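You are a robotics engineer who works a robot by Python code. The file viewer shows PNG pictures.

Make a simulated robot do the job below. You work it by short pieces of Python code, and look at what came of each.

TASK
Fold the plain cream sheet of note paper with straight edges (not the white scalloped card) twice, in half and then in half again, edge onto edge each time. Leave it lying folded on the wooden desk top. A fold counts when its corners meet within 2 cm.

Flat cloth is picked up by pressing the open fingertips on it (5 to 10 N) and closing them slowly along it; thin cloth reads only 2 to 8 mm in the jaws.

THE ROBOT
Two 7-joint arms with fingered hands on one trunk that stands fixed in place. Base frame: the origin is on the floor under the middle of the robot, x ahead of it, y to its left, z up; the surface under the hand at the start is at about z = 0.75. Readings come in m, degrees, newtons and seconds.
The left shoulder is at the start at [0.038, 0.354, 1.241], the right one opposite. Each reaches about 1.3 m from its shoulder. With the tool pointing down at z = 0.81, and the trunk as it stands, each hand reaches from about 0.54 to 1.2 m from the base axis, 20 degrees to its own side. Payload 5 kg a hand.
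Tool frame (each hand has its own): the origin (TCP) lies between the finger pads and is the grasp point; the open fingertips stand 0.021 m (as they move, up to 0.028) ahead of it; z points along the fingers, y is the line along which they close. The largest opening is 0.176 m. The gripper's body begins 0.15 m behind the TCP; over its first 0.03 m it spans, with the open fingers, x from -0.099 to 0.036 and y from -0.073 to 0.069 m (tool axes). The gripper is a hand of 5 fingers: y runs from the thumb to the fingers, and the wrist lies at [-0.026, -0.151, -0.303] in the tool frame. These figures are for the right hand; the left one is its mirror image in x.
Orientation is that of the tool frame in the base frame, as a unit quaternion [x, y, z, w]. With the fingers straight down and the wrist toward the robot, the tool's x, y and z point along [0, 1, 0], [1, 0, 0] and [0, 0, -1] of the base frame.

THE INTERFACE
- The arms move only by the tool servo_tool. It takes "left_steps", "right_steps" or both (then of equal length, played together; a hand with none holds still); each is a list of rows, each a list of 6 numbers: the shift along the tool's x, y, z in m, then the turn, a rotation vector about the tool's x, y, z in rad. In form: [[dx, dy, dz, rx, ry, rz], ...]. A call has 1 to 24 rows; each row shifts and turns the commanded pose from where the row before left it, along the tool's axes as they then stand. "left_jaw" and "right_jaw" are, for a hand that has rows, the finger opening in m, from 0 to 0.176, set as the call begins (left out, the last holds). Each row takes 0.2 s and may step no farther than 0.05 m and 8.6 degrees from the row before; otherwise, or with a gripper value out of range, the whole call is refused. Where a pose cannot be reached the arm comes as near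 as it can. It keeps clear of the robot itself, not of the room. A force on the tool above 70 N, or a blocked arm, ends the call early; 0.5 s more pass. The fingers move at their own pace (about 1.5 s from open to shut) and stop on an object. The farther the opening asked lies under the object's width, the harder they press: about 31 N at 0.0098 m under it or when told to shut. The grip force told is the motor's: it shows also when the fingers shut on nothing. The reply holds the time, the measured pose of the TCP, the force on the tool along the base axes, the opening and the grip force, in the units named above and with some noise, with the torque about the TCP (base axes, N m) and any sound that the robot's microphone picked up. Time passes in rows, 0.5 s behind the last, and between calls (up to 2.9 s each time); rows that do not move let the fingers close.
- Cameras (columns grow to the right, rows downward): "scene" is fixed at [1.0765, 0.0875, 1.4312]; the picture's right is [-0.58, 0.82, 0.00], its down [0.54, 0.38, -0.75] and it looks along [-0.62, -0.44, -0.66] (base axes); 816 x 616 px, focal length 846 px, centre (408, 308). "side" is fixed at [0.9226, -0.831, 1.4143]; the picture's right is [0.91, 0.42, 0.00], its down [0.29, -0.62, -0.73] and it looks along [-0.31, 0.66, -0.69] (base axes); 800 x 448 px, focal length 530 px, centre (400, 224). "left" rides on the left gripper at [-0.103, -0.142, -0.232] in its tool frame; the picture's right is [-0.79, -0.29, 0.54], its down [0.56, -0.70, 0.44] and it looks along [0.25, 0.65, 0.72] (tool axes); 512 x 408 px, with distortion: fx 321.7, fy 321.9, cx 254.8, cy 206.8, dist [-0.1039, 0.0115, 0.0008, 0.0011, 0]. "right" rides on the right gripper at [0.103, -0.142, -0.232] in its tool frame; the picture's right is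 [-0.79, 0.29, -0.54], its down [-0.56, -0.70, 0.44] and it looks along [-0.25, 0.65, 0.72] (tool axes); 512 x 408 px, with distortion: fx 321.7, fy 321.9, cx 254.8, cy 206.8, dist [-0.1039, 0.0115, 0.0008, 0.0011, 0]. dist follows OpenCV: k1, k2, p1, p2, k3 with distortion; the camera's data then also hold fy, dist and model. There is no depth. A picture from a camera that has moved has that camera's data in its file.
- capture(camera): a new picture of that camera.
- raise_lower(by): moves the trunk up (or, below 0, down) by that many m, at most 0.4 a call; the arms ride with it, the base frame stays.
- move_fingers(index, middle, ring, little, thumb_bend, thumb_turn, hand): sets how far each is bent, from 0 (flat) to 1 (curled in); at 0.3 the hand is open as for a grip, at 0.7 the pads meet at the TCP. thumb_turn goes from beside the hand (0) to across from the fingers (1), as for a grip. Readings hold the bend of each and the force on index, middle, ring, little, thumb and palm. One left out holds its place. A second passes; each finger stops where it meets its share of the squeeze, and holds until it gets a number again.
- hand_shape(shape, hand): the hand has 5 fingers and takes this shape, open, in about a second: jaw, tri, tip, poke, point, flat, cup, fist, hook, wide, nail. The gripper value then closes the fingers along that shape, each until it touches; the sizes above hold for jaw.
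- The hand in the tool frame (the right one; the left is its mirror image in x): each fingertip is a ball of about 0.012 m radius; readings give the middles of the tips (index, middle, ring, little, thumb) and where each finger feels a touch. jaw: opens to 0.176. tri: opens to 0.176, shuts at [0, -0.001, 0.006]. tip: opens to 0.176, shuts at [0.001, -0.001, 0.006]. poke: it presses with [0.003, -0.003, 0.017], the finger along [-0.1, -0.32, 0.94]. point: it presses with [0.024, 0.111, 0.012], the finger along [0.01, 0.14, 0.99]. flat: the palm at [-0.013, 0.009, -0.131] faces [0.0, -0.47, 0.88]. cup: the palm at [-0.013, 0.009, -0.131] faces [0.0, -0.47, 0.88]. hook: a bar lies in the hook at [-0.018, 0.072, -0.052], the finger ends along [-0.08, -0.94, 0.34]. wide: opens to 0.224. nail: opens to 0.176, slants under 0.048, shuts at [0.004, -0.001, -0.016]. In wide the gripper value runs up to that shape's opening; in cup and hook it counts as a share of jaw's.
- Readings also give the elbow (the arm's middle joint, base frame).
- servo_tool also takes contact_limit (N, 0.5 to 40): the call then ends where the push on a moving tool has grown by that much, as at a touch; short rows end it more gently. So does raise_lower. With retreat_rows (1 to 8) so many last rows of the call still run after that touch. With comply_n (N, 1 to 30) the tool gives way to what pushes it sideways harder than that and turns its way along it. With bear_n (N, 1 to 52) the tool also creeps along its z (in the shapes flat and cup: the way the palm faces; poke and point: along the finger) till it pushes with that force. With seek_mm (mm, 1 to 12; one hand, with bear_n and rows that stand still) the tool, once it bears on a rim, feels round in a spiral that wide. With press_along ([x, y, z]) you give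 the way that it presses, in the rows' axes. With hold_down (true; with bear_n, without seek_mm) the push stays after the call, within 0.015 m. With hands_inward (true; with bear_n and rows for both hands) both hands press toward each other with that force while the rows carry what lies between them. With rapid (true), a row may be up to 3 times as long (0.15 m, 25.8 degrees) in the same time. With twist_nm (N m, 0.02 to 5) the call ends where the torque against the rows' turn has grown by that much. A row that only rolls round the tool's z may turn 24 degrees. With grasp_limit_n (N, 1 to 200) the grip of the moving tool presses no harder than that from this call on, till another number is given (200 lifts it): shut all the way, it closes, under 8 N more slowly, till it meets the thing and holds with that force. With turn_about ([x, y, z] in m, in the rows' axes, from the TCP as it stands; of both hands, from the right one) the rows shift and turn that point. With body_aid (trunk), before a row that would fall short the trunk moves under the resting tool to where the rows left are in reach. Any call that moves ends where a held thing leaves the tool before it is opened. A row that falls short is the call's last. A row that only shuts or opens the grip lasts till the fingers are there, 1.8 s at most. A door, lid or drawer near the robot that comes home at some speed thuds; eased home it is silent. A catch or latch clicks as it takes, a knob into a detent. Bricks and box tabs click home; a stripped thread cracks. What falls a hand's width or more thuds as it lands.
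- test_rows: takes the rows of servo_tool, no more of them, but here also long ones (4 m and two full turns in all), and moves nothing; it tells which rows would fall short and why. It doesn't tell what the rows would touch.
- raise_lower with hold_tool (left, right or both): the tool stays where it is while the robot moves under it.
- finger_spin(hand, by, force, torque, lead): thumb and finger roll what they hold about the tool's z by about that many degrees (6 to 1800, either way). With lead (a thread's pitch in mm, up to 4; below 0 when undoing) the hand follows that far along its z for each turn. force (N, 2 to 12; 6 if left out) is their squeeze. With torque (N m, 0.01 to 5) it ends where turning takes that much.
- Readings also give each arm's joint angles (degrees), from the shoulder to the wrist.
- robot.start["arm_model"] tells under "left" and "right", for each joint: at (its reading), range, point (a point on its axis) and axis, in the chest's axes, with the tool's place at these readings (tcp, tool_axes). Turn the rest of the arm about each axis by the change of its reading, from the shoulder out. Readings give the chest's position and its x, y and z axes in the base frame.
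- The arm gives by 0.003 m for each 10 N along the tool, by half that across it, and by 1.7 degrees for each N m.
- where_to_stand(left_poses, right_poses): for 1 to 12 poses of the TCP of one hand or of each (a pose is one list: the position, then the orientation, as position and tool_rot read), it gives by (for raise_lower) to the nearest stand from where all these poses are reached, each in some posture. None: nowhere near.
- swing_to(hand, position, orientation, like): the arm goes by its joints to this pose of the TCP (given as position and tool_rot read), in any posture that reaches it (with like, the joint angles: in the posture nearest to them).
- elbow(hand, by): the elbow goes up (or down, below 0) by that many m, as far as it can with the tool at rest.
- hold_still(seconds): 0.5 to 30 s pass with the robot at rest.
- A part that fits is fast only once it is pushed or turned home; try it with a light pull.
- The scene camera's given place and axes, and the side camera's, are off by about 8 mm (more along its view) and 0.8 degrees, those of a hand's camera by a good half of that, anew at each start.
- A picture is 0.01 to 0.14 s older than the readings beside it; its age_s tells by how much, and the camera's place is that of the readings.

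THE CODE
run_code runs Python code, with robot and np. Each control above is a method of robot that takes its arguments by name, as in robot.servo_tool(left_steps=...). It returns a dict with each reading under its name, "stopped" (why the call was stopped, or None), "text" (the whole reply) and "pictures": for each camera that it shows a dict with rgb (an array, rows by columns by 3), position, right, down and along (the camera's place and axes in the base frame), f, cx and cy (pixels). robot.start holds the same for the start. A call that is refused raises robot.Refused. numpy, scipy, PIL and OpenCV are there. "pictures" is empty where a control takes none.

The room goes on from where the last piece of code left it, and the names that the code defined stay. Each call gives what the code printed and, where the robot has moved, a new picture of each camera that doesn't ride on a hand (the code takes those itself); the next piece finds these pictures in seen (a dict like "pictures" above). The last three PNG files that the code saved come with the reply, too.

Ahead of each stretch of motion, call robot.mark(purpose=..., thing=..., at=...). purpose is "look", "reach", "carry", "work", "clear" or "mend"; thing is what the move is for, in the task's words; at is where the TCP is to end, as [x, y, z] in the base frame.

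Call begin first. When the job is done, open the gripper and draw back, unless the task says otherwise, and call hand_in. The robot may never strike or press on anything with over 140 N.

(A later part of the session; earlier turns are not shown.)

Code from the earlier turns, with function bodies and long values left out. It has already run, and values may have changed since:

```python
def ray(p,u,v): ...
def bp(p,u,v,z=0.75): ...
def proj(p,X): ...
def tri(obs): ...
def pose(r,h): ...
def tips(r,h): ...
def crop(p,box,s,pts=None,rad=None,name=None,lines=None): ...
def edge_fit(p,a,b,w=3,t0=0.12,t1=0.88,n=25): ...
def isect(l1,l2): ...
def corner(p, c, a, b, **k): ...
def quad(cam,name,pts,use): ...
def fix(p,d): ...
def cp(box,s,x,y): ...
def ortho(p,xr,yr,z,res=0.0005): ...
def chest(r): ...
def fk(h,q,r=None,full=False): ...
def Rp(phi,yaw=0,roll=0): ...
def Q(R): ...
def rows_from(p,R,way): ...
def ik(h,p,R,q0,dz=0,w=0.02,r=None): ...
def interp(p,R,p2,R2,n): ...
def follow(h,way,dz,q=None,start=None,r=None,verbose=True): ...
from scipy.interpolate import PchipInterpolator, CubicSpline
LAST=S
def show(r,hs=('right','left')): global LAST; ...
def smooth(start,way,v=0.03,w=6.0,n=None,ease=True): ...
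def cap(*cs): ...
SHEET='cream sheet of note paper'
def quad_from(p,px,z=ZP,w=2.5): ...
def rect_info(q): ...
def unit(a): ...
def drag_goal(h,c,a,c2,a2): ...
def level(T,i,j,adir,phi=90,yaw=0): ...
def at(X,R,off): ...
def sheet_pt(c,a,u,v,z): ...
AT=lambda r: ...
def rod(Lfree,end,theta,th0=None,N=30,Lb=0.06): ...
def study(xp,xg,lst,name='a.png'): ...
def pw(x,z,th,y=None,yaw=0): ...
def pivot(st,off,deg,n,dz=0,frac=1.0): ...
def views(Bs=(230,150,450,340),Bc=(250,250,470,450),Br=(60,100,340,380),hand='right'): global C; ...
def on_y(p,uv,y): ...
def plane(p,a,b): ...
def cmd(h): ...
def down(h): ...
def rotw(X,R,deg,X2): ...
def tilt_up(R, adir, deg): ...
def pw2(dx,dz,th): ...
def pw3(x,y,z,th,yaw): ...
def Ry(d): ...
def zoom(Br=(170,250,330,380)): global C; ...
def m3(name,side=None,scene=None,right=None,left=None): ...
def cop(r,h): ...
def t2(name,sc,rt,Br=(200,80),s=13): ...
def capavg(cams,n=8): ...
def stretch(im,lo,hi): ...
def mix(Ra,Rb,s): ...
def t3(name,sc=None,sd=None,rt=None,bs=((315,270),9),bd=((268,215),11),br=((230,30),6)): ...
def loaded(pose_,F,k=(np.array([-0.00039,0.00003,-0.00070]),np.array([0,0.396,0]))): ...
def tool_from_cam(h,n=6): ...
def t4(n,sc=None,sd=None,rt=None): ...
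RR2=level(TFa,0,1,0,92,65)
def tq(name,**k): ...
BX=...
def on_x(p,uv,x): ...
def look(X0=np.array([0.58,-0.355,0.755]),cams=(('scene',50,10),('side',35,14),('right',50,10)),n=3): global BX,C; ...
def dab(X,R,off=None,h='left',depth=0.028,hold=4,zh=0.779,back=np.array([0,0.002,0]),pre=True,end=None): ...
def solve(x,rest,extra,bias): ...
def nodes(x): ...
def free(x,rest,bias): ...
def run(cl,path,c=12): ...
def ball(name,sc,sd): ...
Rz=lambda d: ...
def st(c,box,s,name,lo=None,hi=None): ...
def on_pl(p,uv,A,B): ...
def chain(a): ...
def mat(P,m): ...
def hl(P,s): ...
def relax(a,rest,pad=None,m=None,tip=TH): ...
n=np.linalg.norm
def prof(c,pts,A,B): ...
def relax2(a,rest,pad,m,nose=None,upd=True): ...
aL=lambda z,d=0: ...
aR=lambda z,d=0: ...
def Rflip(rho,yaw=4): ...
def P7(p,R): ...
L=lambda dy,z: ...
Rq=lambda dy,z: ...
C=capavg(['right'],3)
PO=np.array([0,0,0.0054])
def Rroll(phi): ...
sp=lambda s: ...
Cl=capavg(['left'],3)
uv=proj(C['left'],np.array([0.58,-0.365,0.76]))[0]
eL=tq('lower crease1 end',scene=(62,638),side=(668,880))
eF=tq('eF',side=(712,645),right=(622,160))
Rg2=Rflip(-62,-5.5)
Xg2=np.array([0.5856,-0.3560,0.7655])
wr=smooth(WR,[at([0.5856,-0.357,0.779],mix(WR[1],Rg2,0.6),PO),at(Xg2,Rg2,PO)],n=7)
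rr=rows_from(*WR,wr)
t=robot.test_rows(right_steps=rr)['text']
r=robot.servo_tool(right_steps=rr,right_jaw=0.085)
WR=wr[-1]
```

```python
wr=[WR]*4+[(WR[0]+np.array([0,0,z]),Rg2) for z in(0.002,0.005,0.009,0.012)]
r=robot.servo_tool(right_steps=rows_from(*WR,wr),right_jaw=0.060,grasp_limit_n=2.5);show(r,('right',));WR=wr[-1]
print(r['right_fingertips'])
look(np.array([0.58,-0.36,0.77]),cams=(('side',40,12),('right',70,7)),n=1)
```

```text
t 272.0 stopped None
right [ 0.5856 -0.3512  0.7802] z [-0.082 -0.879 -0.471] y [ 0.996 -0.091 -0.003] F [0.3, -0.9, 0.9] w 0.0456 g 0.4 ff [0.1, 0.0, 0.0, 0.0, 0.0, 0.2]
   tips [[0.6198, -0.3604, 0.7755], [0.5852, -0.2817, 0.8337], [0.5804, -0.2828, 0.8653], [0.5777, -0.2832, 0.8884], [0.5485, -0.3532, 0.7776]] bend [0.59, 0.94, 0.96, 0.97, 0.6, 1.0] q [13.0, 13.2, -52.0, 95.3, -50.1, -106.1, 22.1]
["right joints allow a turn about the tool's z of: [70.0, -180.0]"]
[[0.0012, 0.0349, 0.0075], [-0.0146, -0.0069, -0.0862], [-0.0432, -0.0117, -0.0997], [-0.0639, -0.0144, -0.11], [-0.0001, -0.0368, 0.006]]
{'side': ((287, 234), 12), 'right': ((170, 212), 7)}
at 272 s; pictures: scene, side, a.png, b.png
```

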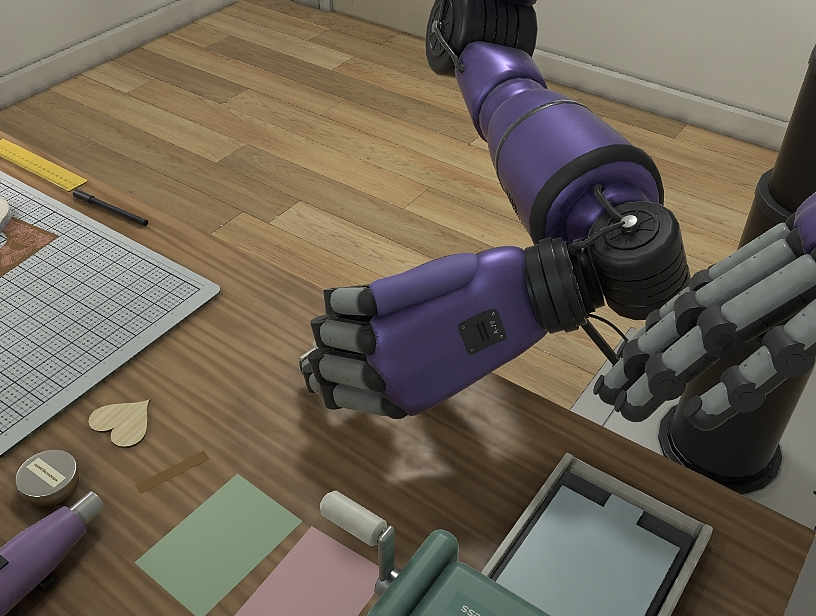

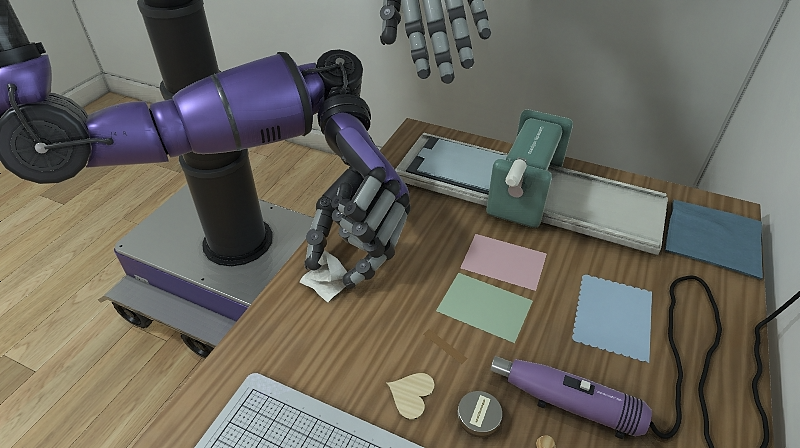

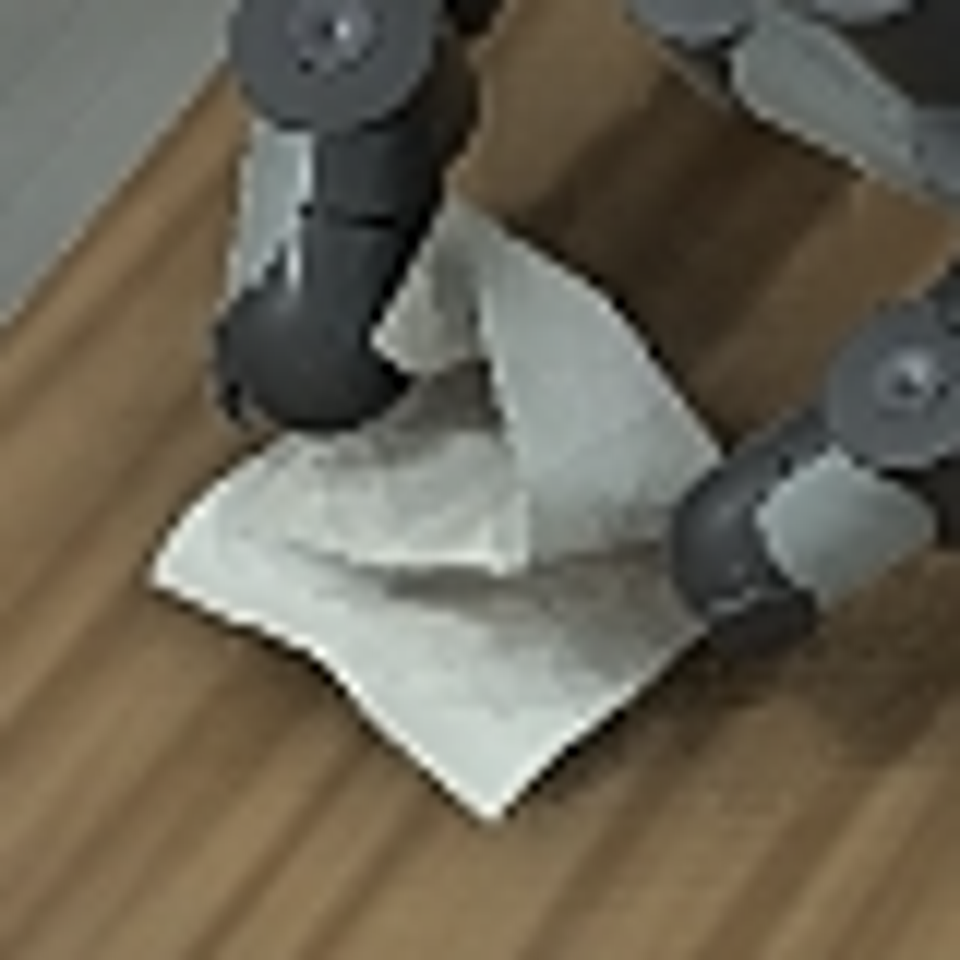

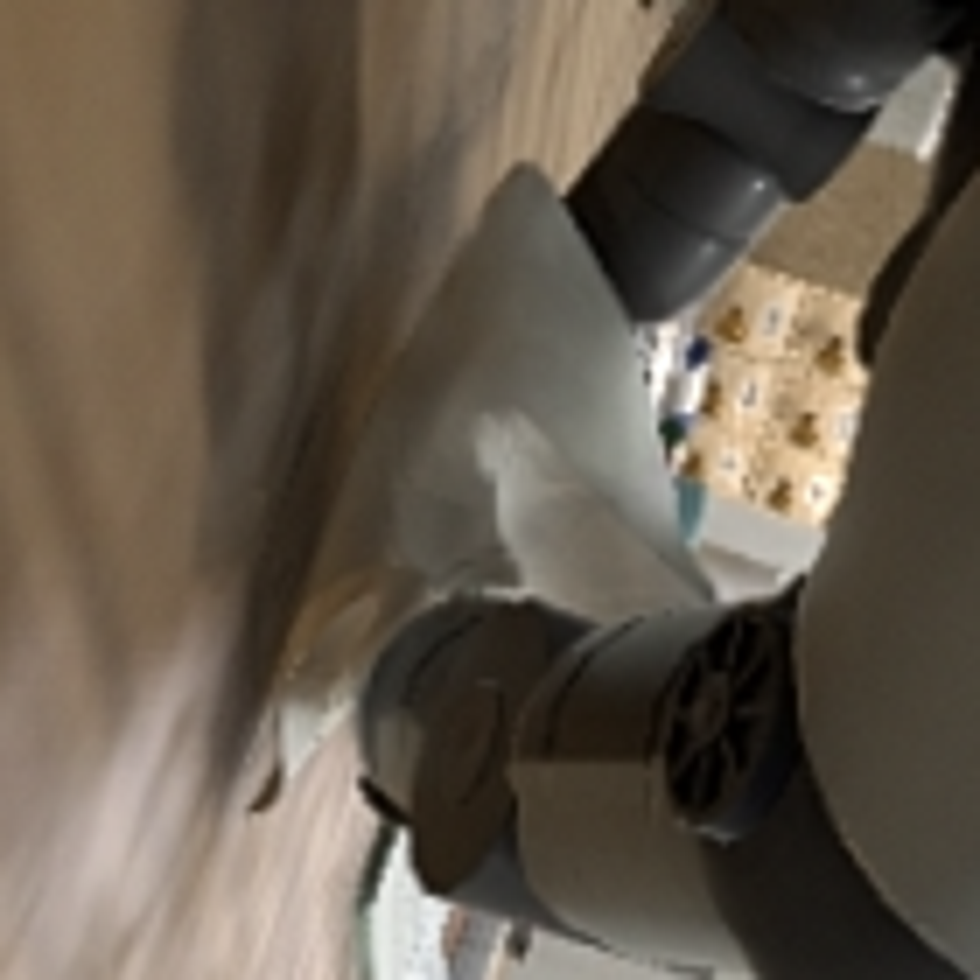

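```python
print(LAST['text'])
look(np.array([0.58,-0.36,0.77]),cams=(('side',40,12),('right',70,7),('scene',50,10)),n=6)
```

```text
t: 272.0
left_position: [0.5535, 0.1382, 0.9691]
left_tool_rot: [0.962, 0.208, 0.122, -0.128]
left_wrist_force: [0.4, 0.9, 0.4]
left_ft_torque: [-0.05, 0.01, 0.02]
left_gripper_width: 0.0
left_grasp_force: 0.1
left_shape: flat
left_bend: [0.0, 0.0, 0.0, 0.02, 0.7, 0.0]
left_finger forces: [0.0, 0.0, 0.1, 0.0, 0.0, 0.0]
left_fingertips: [[-0.0209, 0.1687, -0.0431], [0.0188, 0.1867, -0.0338], [0.0571, 0.1704, -0.0417], [0.0953, 0.1279, -0.0578], [-0.071, 0.0991, -0.082]]
left_joint angles: [75.6, 40.6, -94.7, 130.4, 45.4, -70.2, 25.1]
left_elbow: [0.4099, 0.6535, 1.3376]
right_position: [0.5856, -0.3512, 0.7802]
right_tool_rot: [0.633, 0.579, -0.381, 0.346]
right_wrist_force: [0.3, -0.9, 0.9]
right_ft_torque: [-0.05, -0.02, 0.01]
right_gripper_width: 0.0456
right_grasp_force: 0.4
right_shape: tip
right_bend: [0.59, 0.94, 0.96, 0.97, 0.6, 1.0]
right_finger forces: [0.1, 0.0, 0.0, 0.0, 0.0, 0.2]
right_fingertips: [[0.0012, 0.0349, 0.0075], [-0.0146, -0.0069, -0.0862], [-0.0432, -0.0117, -0.0997], [-0.0639, -0.0144, -0.11], [-0.0001, -0.0368, 0.006]]
right_joint angles: [13.0, 13.2, -52.0, 95.3, -50.1, -106.1, 22.1]
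right_elbow: [0.1505, -0.4413, 0.9673]
right joints allow a turn about the tool's z of: [70.0, -180.0]
trunk travel left (down, up): [-0.601, 0.2]
chest position: [0.0227, 0.0009, 1.4428]
chest axes: [[0.9997, 0.0, -0.0231], [0.0, 1.0, 0.0], [0.0231, 0.0, 0.9997]]
{'side': ((287, 234), 12), 'right': ((170, 212), 7), 'scene': ((284, 298), 10)}
at 272 s; pictures: a.png, b.png, c.png
```

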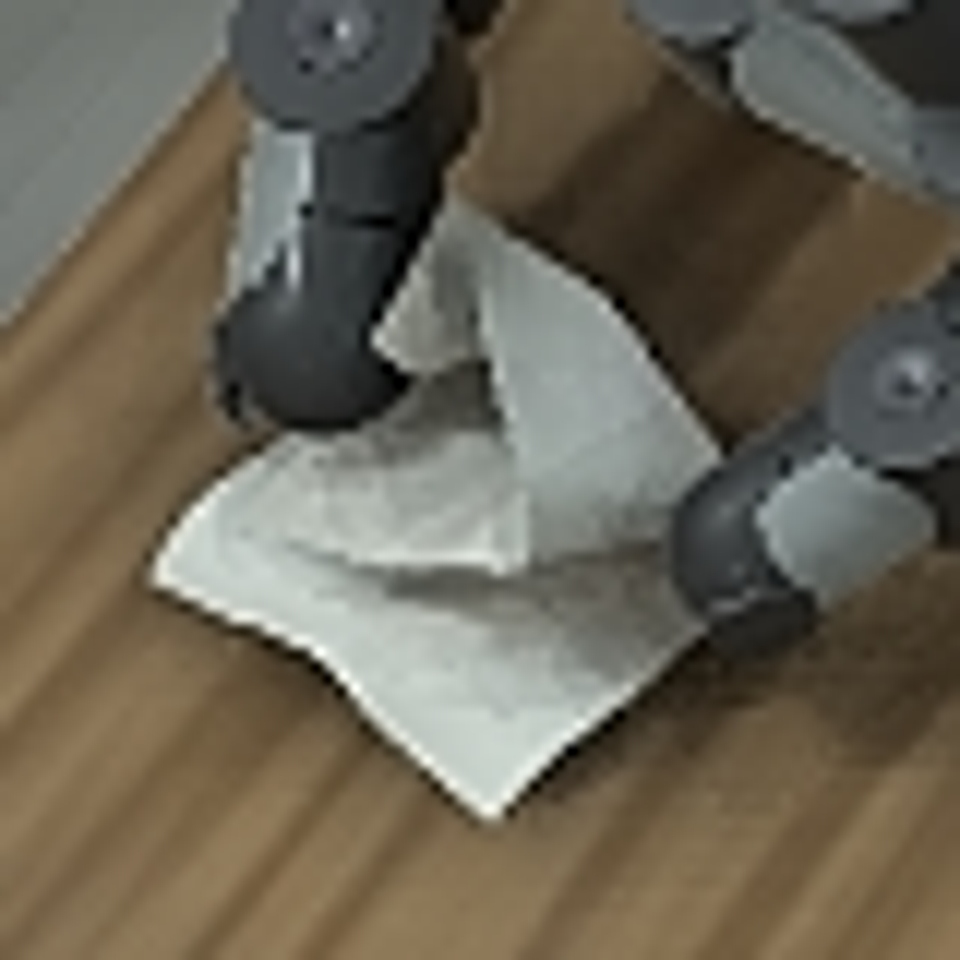

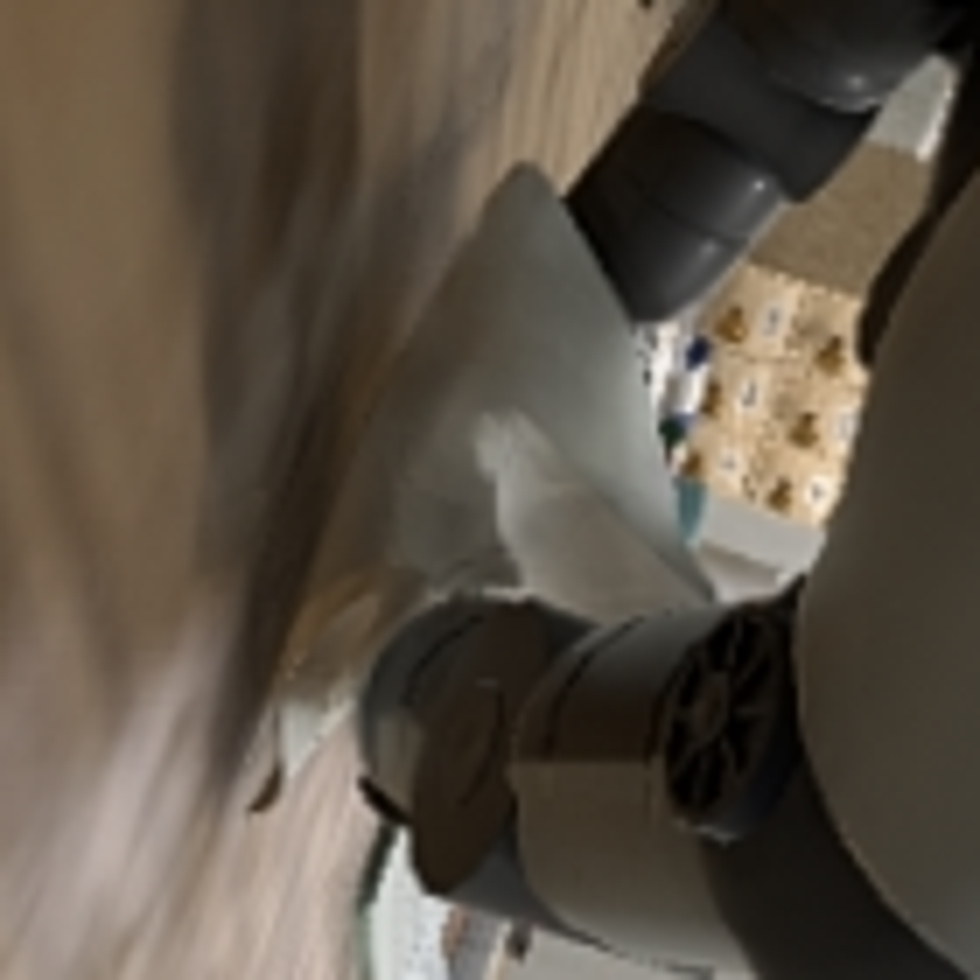

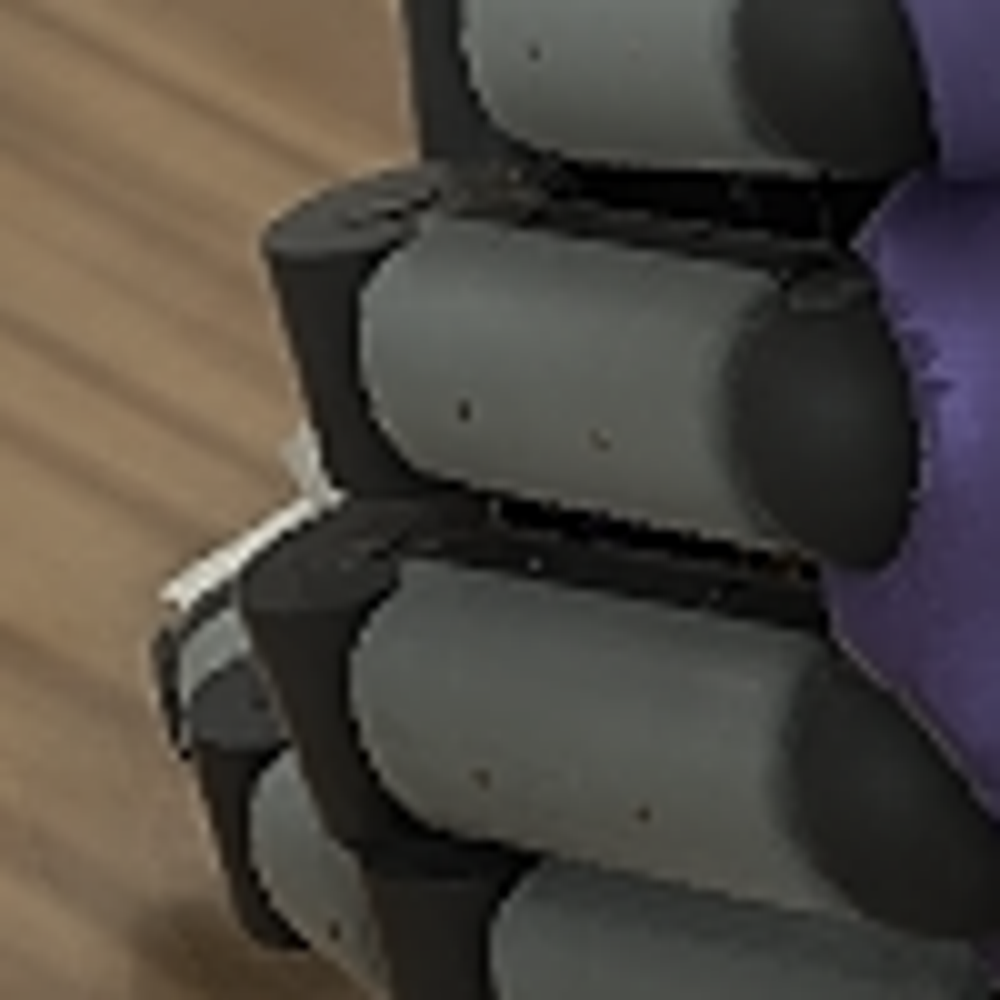

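```python
eL=tq('eL',scene=(160,598),side=(492,825))
c2=tq('c2',side=(152,578),right=(285,778))
rid=tq('ridge',side=(458,197),right=(715,598))
for z in(0.756,0.760,0.764):print('cross',bp(C['right'],*cp(*BX['right'],523,162),z).round(4),'c2',bp(C['side'],*cp(*BX['side'],152,578),z).round(4))
for y in(-0.335,-0.340,-0.345):print('cross',on_y(C['right'],cp(*BX['right'],523,162),y).round(4))
for y in(-0.325,-0.33,-0.335):print('nose open',on_y(C['right'],cp(*BX['right'],292,620),y).round(4),on_y(C['right'],cp(*BX['right'],380,565),y).round(4))
pm,Rm=pose(LAST,'right');print(pm+Rm@PO)
```

```text
eL [ 0.5995 -0.3967  0.7511] [0.0003 0.0003]
c2 [ 0.5415 -0.382   0.7557] [0.0028 0.0028]
ridge [ 0.5664 -0.3377  0.7994] [0.0014 0.0014]
cross [ 0.6322 -0.3682  0.756 ] c2 [ 0.5386 -0.3823  0.756 ]
cross [ 0.6163 -0.3408  0.76  ] c2 [ 0.5409 -0.385   0.76  ]
cross [ 0.6005 -0.3135  0.764 ] c2 [ 0.5432 -0.3877  0.764 ]
cross [ 0.613  -0.335   0.7609]
cross [ 0.6159 -0.34    0.7601]
cross [ 0.6188 -0.345   0.7594]
nose open [ 0.5458 -0.325   0.7574] [ 0.5546 -0.325   0.764 ]
nose open [ 0.5474 -0.33    0.7566] [ 0.5563 -0.33    0.7633]
nose open [ 0.549  -0.335   0.7557] [ 0.5581 -0.335   0.7626]
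[ 0.5852 -0.3559  0.7777]
at 272 s; pictures: none, as the robot has not moved
```

```python
X0=WR[0]+Rg2@PO;print(X0)
fz=PchipInterpolator(np.array([-8,0,25,57,80,102.]),[X0[2],X0[2]+0.006,0.800,0.805,0.800,0.786])
N=22;tt=np.arange(1,N+1)/N;tt=0.45*tt+0.55*tt*tt*(3-2*tt);ss=-8+110*tt
wr=[at([X0[0],X0[1],float(fz(s))],Rflip(-62+sp(s),-5.5),PO) for s in ss]
rr=rows_from(*WR,wr)
print(np.degrees(np.linalg.norm(np.array(rr)[:,3:],axis=1)).round(1))
t=robot.test_rows(right_steps=rr)['text'];print(t[:400]);assert t.startswith('every row is in reach')
robot.mark(purpose='carry',thing=SHEET,at=[float(v) for v in wr[-1][0]])
r=robot.servo_tool(right_steps=rr,right_jaw=0.046,grasp_limit_n=200);show(r,('right',));WR=wr[-1]
print(r['right_fingertips'])
look(np.array([0.586,-0.35,0.78]),cams=(('scene',70,7),('right',80,6)),n=3)
```

```text
[ 0.5856 -0.356   0.7775]
[0.3 0.6 1.9 3.7 4.8 5.3 5.7 6.  6.2 6.3 6.4 6.4 6.3 6.2 6.  5.7 5.3 4.9 4.5 3.9 3.3 2.6]
every row is in reach
right fingertips at the last pose, as now bent (base frame): [[0.62, -0.357, 0.786], [0.572, -0.425, 0.846], [0.564, -0.455, 0.839], [0.56, -0.477, 0.833], [0.549, -0.352, 0.786]]
t 276.9 stopped None
right [ 0.5852 -0.36    0.7899] z [ 0.054  0.646 -0.761] y [ 0.996 -0.084 -0.001] F [-0.4, -0.4, 0.2] w 0.0454 g 0.0 ff [0.0, 0.1, 0.0, 0.0, 0.0, 0.2]
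   tips [[0.6213, -0.3585, 0.7843], [0.5739, -0.4237, 0.8424], [0.5636, -0.4538, 0.8357], [0.5609, -0.4774, 0.8308], [0.5488, -0.3531, 0.7853]] bend [0.58, 0.93, 0.95, 0.96, 0.6, 1.0] q [-14.8, 27.1, 4.8, 109.9, 59.5, -50.3, 12.8]
["right joints allow a turn about the tool's z of: [90.0, -180.0]"]
[[-0.0002, 0.0359, 0.0072], [-0.015, -0.006, -0.0817], [-0.0429, -0.0137, -0.0966], [-0.0641, -0.0144, -0.1083], [-0.0001, -0.0368, 0.006]]
{'scene': ((267, 278), 7), 'right': ((164, 199), 6)}
at 277 s; pictures: scene, side, a.png, b.png
```

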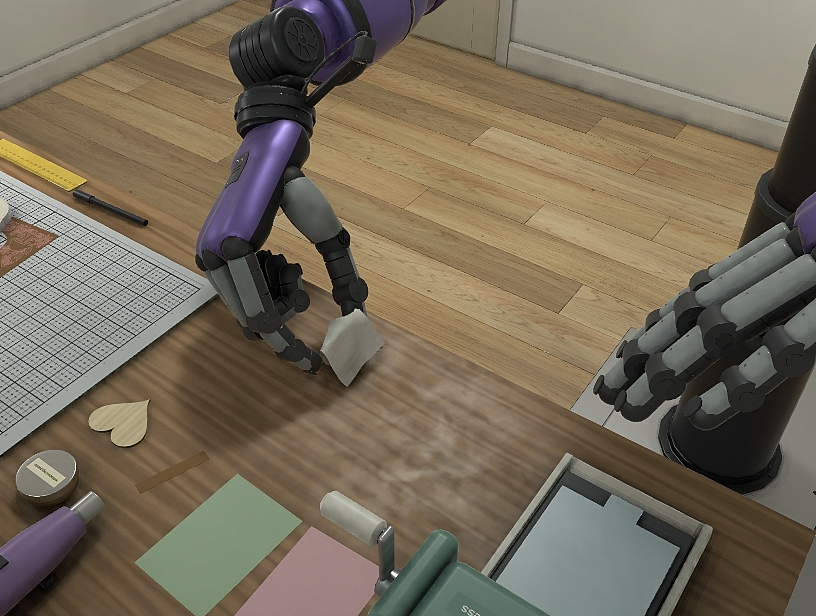

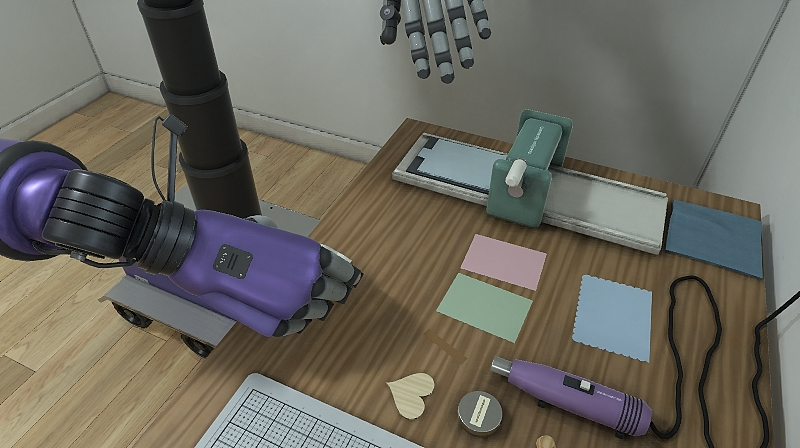

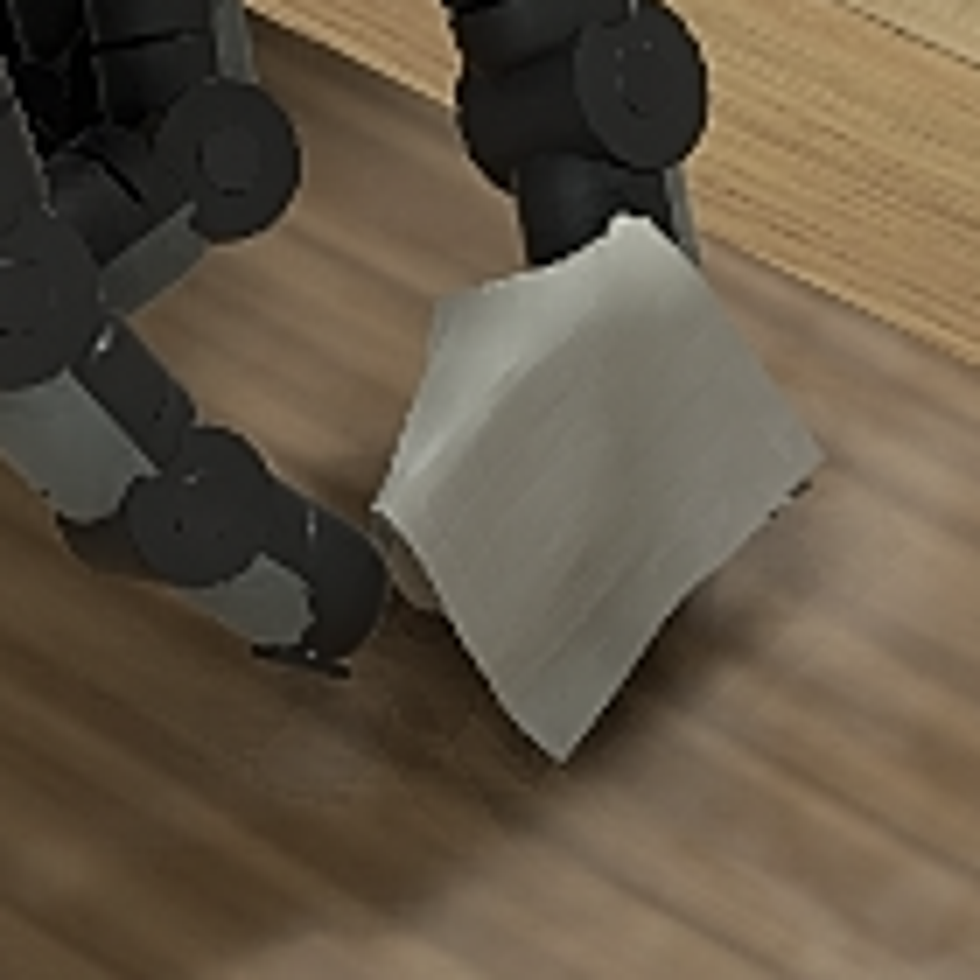

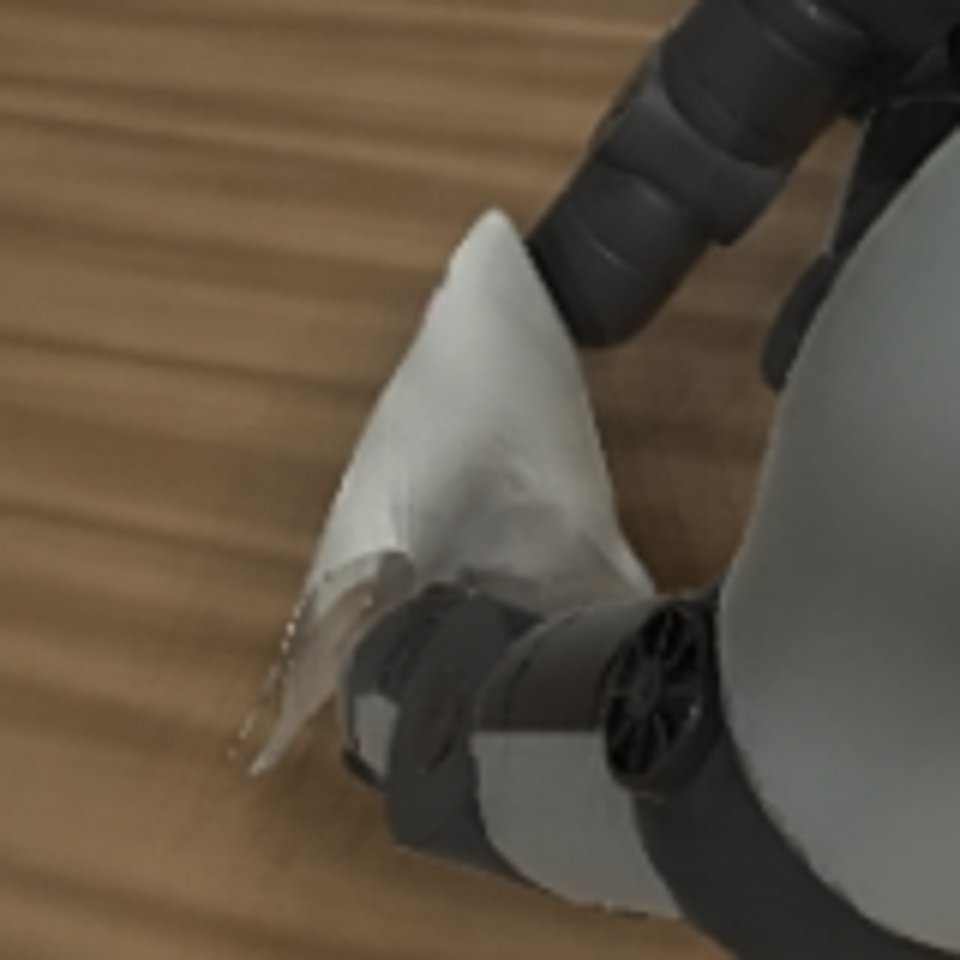

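```python
cr=tq('cross',scene=(378,508),right=(495,208))
no=tq('nose open',scene=(630,215),right=(395,555))
c1=tq('c1',scene=(826,457),right=(230,757))
c2=tq('c2',scene=(812,485),right=(250,775))
rid=tq('ridge',scene=(437,300),right=(655,592))
for z in(0.751,0.756):print('eL',bp(C['scene'],*cp(*BX['scene'],558,766),z).round(4),'eF',bp(C['scene'],*cp(*BX['scene'],420,610),z+0.005).round(4))
```

```text
cross [ 0.6176 -0.3467  0.8057] [0.0001 0.0001]
nose open [ 0.5528 -0.3497  0.8165] [0.0012 0.0012]
c1 [ 0.5416 -0.3206  0.771 ] [0.0013 0.0013]
c2 [ 0.5424 -0.3224  0.7643] [0.0008 0.0008]
ridge [ 0.5659 -0.3789  0.7925] [0.0005 0.0005]
eL [ 0.6049 -0.3249  0.751 ] eF [ 0.5946 -0.3609  0.756 ]
eL [ 0.6084 -0.3219  0.756 ] eF [ 0.5982 -0.3576  0.761 ]
at 277 s; pictures: none, as the robot has not moved
```

```python
X1=WR[0]+WR[1]@PO;print(X1)
Re=WR[1]
wr=smooth(WR,[at(X1+[0,-0.010,-0.006],Re,PO),at([X1[0]+0.002,X1[1]-0.024,0.7715],Re,PO)],n=8)
robot.mark(purpose='carry',thing=SHEET,at=[float(v) for v in wr[-1][0]])
r=robot.servo_tool(right_steps=rows_from(*WR,wr));show(r,('right',));WR=wr[-1]
look(np.array([0.586,-0.37,0.775]),cams=(('scene',70,7),('right',80,6)),n=3)
```

```text
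[ 0.5856 -0.356   0.786 ]
t 278.8 stopped None
right [ 0.5865 -0.3826  0.7754] z [ 0.056  0.642 -0.764] y [ 0.996 -0.086  0.   ] F [0.2, -0.3, 0.2] w 0.0454 g 0.1 ff [0.1, 0.0, 0.0, 0.0, 0.0, 0.0]
   tips [[0.6227, -0.3812, 0.7698], [0.575, -0.446, 0.8282], [0.5647, -0.4762, 0.8216], [0.5619, -0.4998, 0.8168], [0.5502, -0.3757, 0.7707]] bend [0.58, 0.93, 0.95, 0.96, 0.6, 1.0] q [-14.8, 28.2, 5.5, 107.0, 62.6, -49.2, 9.6]
["right joints allow a turn about the tool's z of: [150.0, -180.0]"]
{'scene': ((254, 274), 7), 'right': ((158, 192), 6)}
at 279 s; pictures: scene, side, a.png, b.png
```

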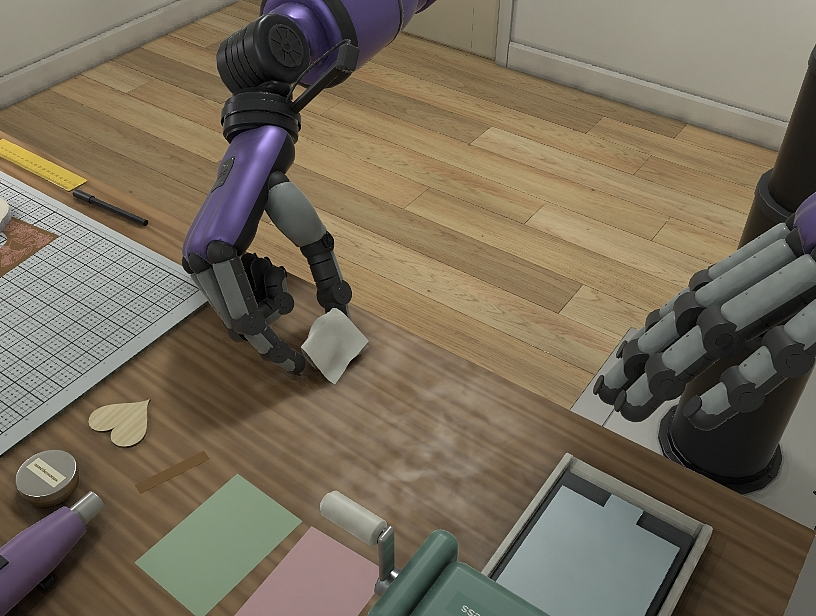

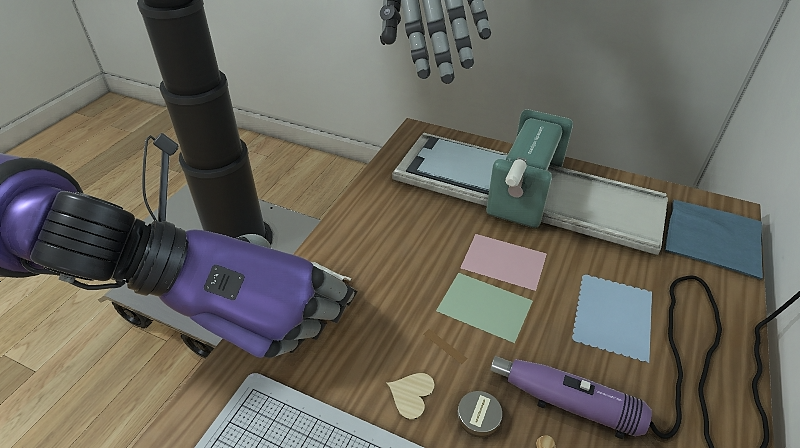

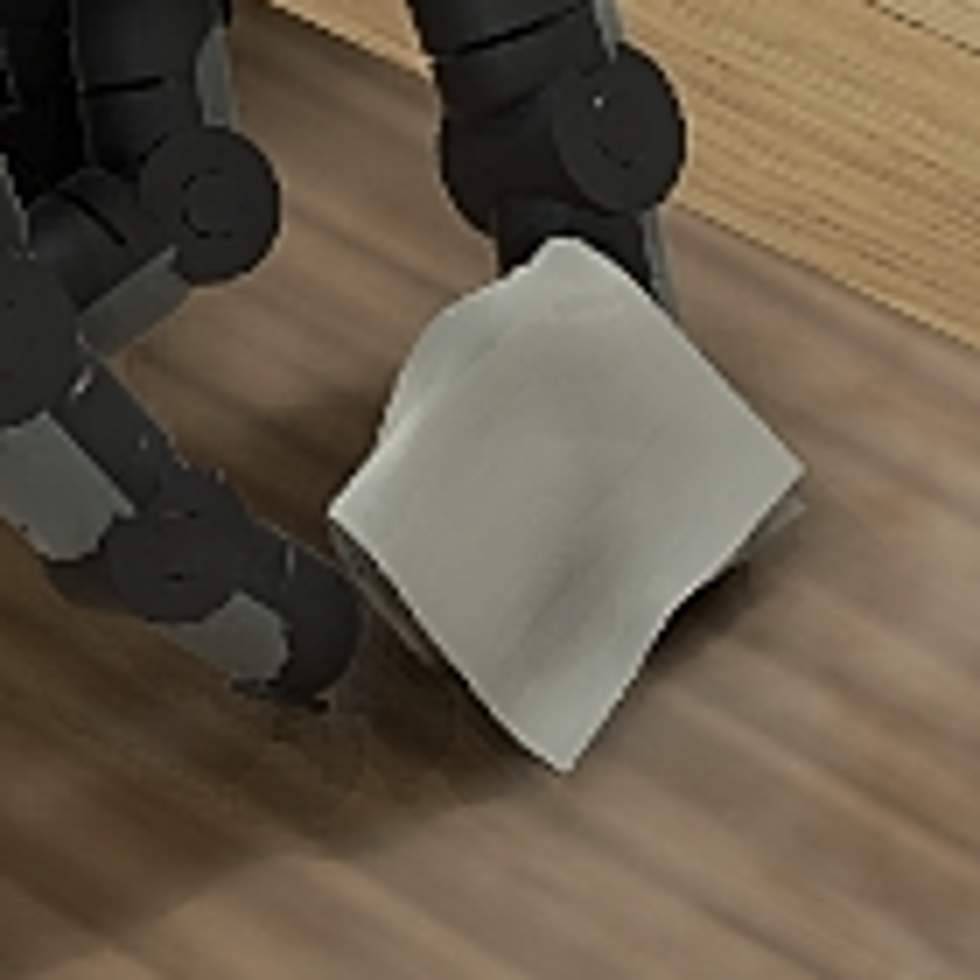

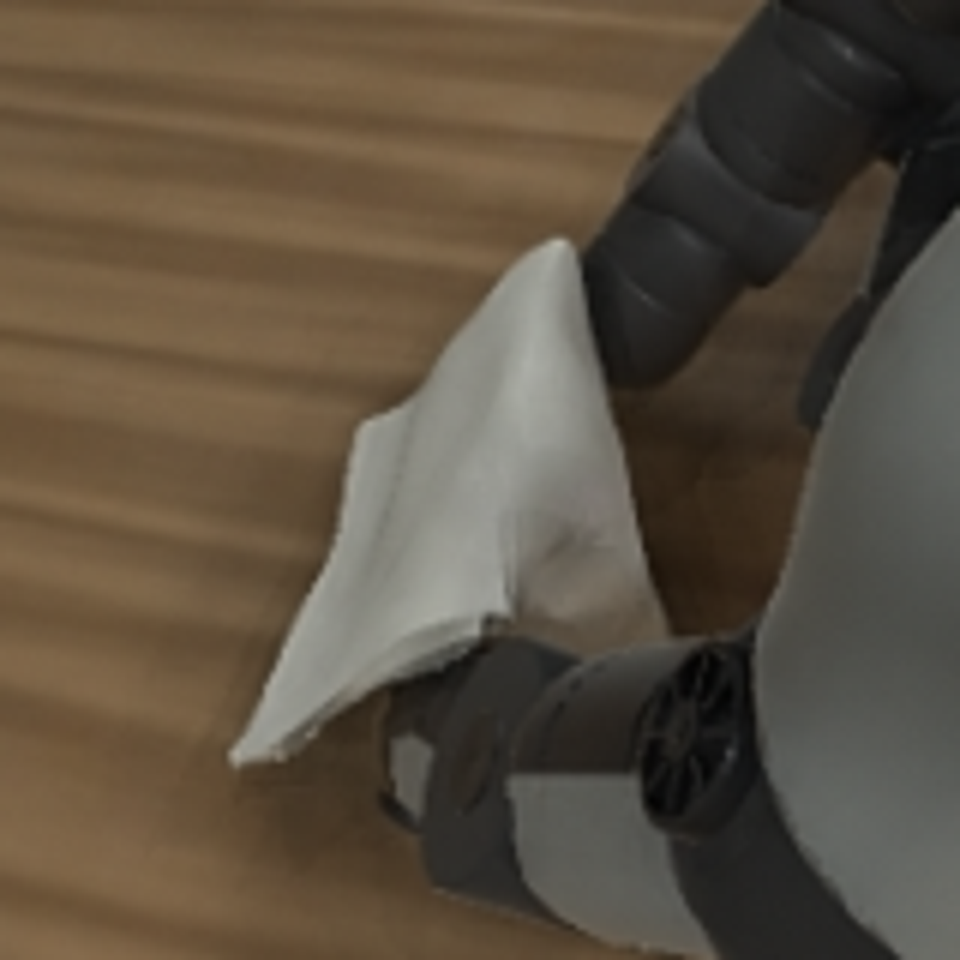

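```python
cr=tq('cross',scene=(328,513),right=(562,238))
no=tq('nose open',scene=(560,238),right=(505,618))
c1=tq('c1',scene=(806,468),right=(230,757))
c2=tq('c2',scene=(806,508),right=(238,768))
eL=tq('eL',scene=(568,773),right=(358,425))
print('eF?',bp(C['scene'],*cp(*BX['scene'],432,668),0.751).round(4))
```

```text
cross [ 0.6175 -0.3763  0.7936] [0.0003 0.0003]
nose open [ 0.5523 -0.3836  0.7995] [0.001 0.001]
c1 [ 0.5433 -0.3416  0.7643] [0.001 0.001]
c2 [ 0.5449 -0.3405  0.757 ] [0.0009 0.0009]
eL [ 0.6085 -0.3388  0.7503] [0.0004 0.0004]
eF? [ 0.6036 -0.3703  0.751 ]
at 279 s; pictures: none, as the robot has not moved
```

```python
p0=WR[0]
wr=[WR,WR,(p0+np.array([0,-0.002,0.001]),Re)]
wr+=smooth(wr[-1],[(p0+np.array([0,-0.03,0.02]),Re),(np.array([0.575,-0.48,0.84]),mix(Re,RR2,0.2))],n=8)
robot.mark(purpose='clear',thing=SHEET,at=[float(v) for v in wr[-1][0]])
r=robot.servo_tool(right_steps=rows_from(*WR,wr),right_jaw=0.125);show(r,('right',));WR=wr[-1]
look(np.array([0.58,-0.375,0.765]),cams=(('scene',60,8),('side',40,12),('right',60,8)),n=5)
```

```text
t 282.5 stopped None
right [ 0.5748 -0.4793  0.8397] z [ 0.008  0.526 -0.85 ] y [0.983 0.151 0.103] F [0.7, -0.1, 0.8] w 0.1278 g 0.1 ff [0.0, 0.0, 0.1, 0.1, 0.1, 0.0]
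   tips [[0.6489, -0.4639, 0.8413], [0.571, -0.5358, 0.9008], [0.5684, -0.5681, 0.8983], [0.5714, -0.5921, 0.8972], [0.5001, -0.4876, 0.8263]] bend [0.41, 0.93, 0.95, 0.96, 0.42, 0.99] q [-15.6, 39.6, 11.6, 107.3, 77.5, -54.6, -8.0]
["right joints allow a turn about the tool's z of: [160.0, -170.0]"]
{'scene': ((264, 286), 8), 'side': ((283, 243), 12), 'right': ((107, 213), 8)}
at 283 s; pictures: scene, side, a.png, b.png, c.png
```

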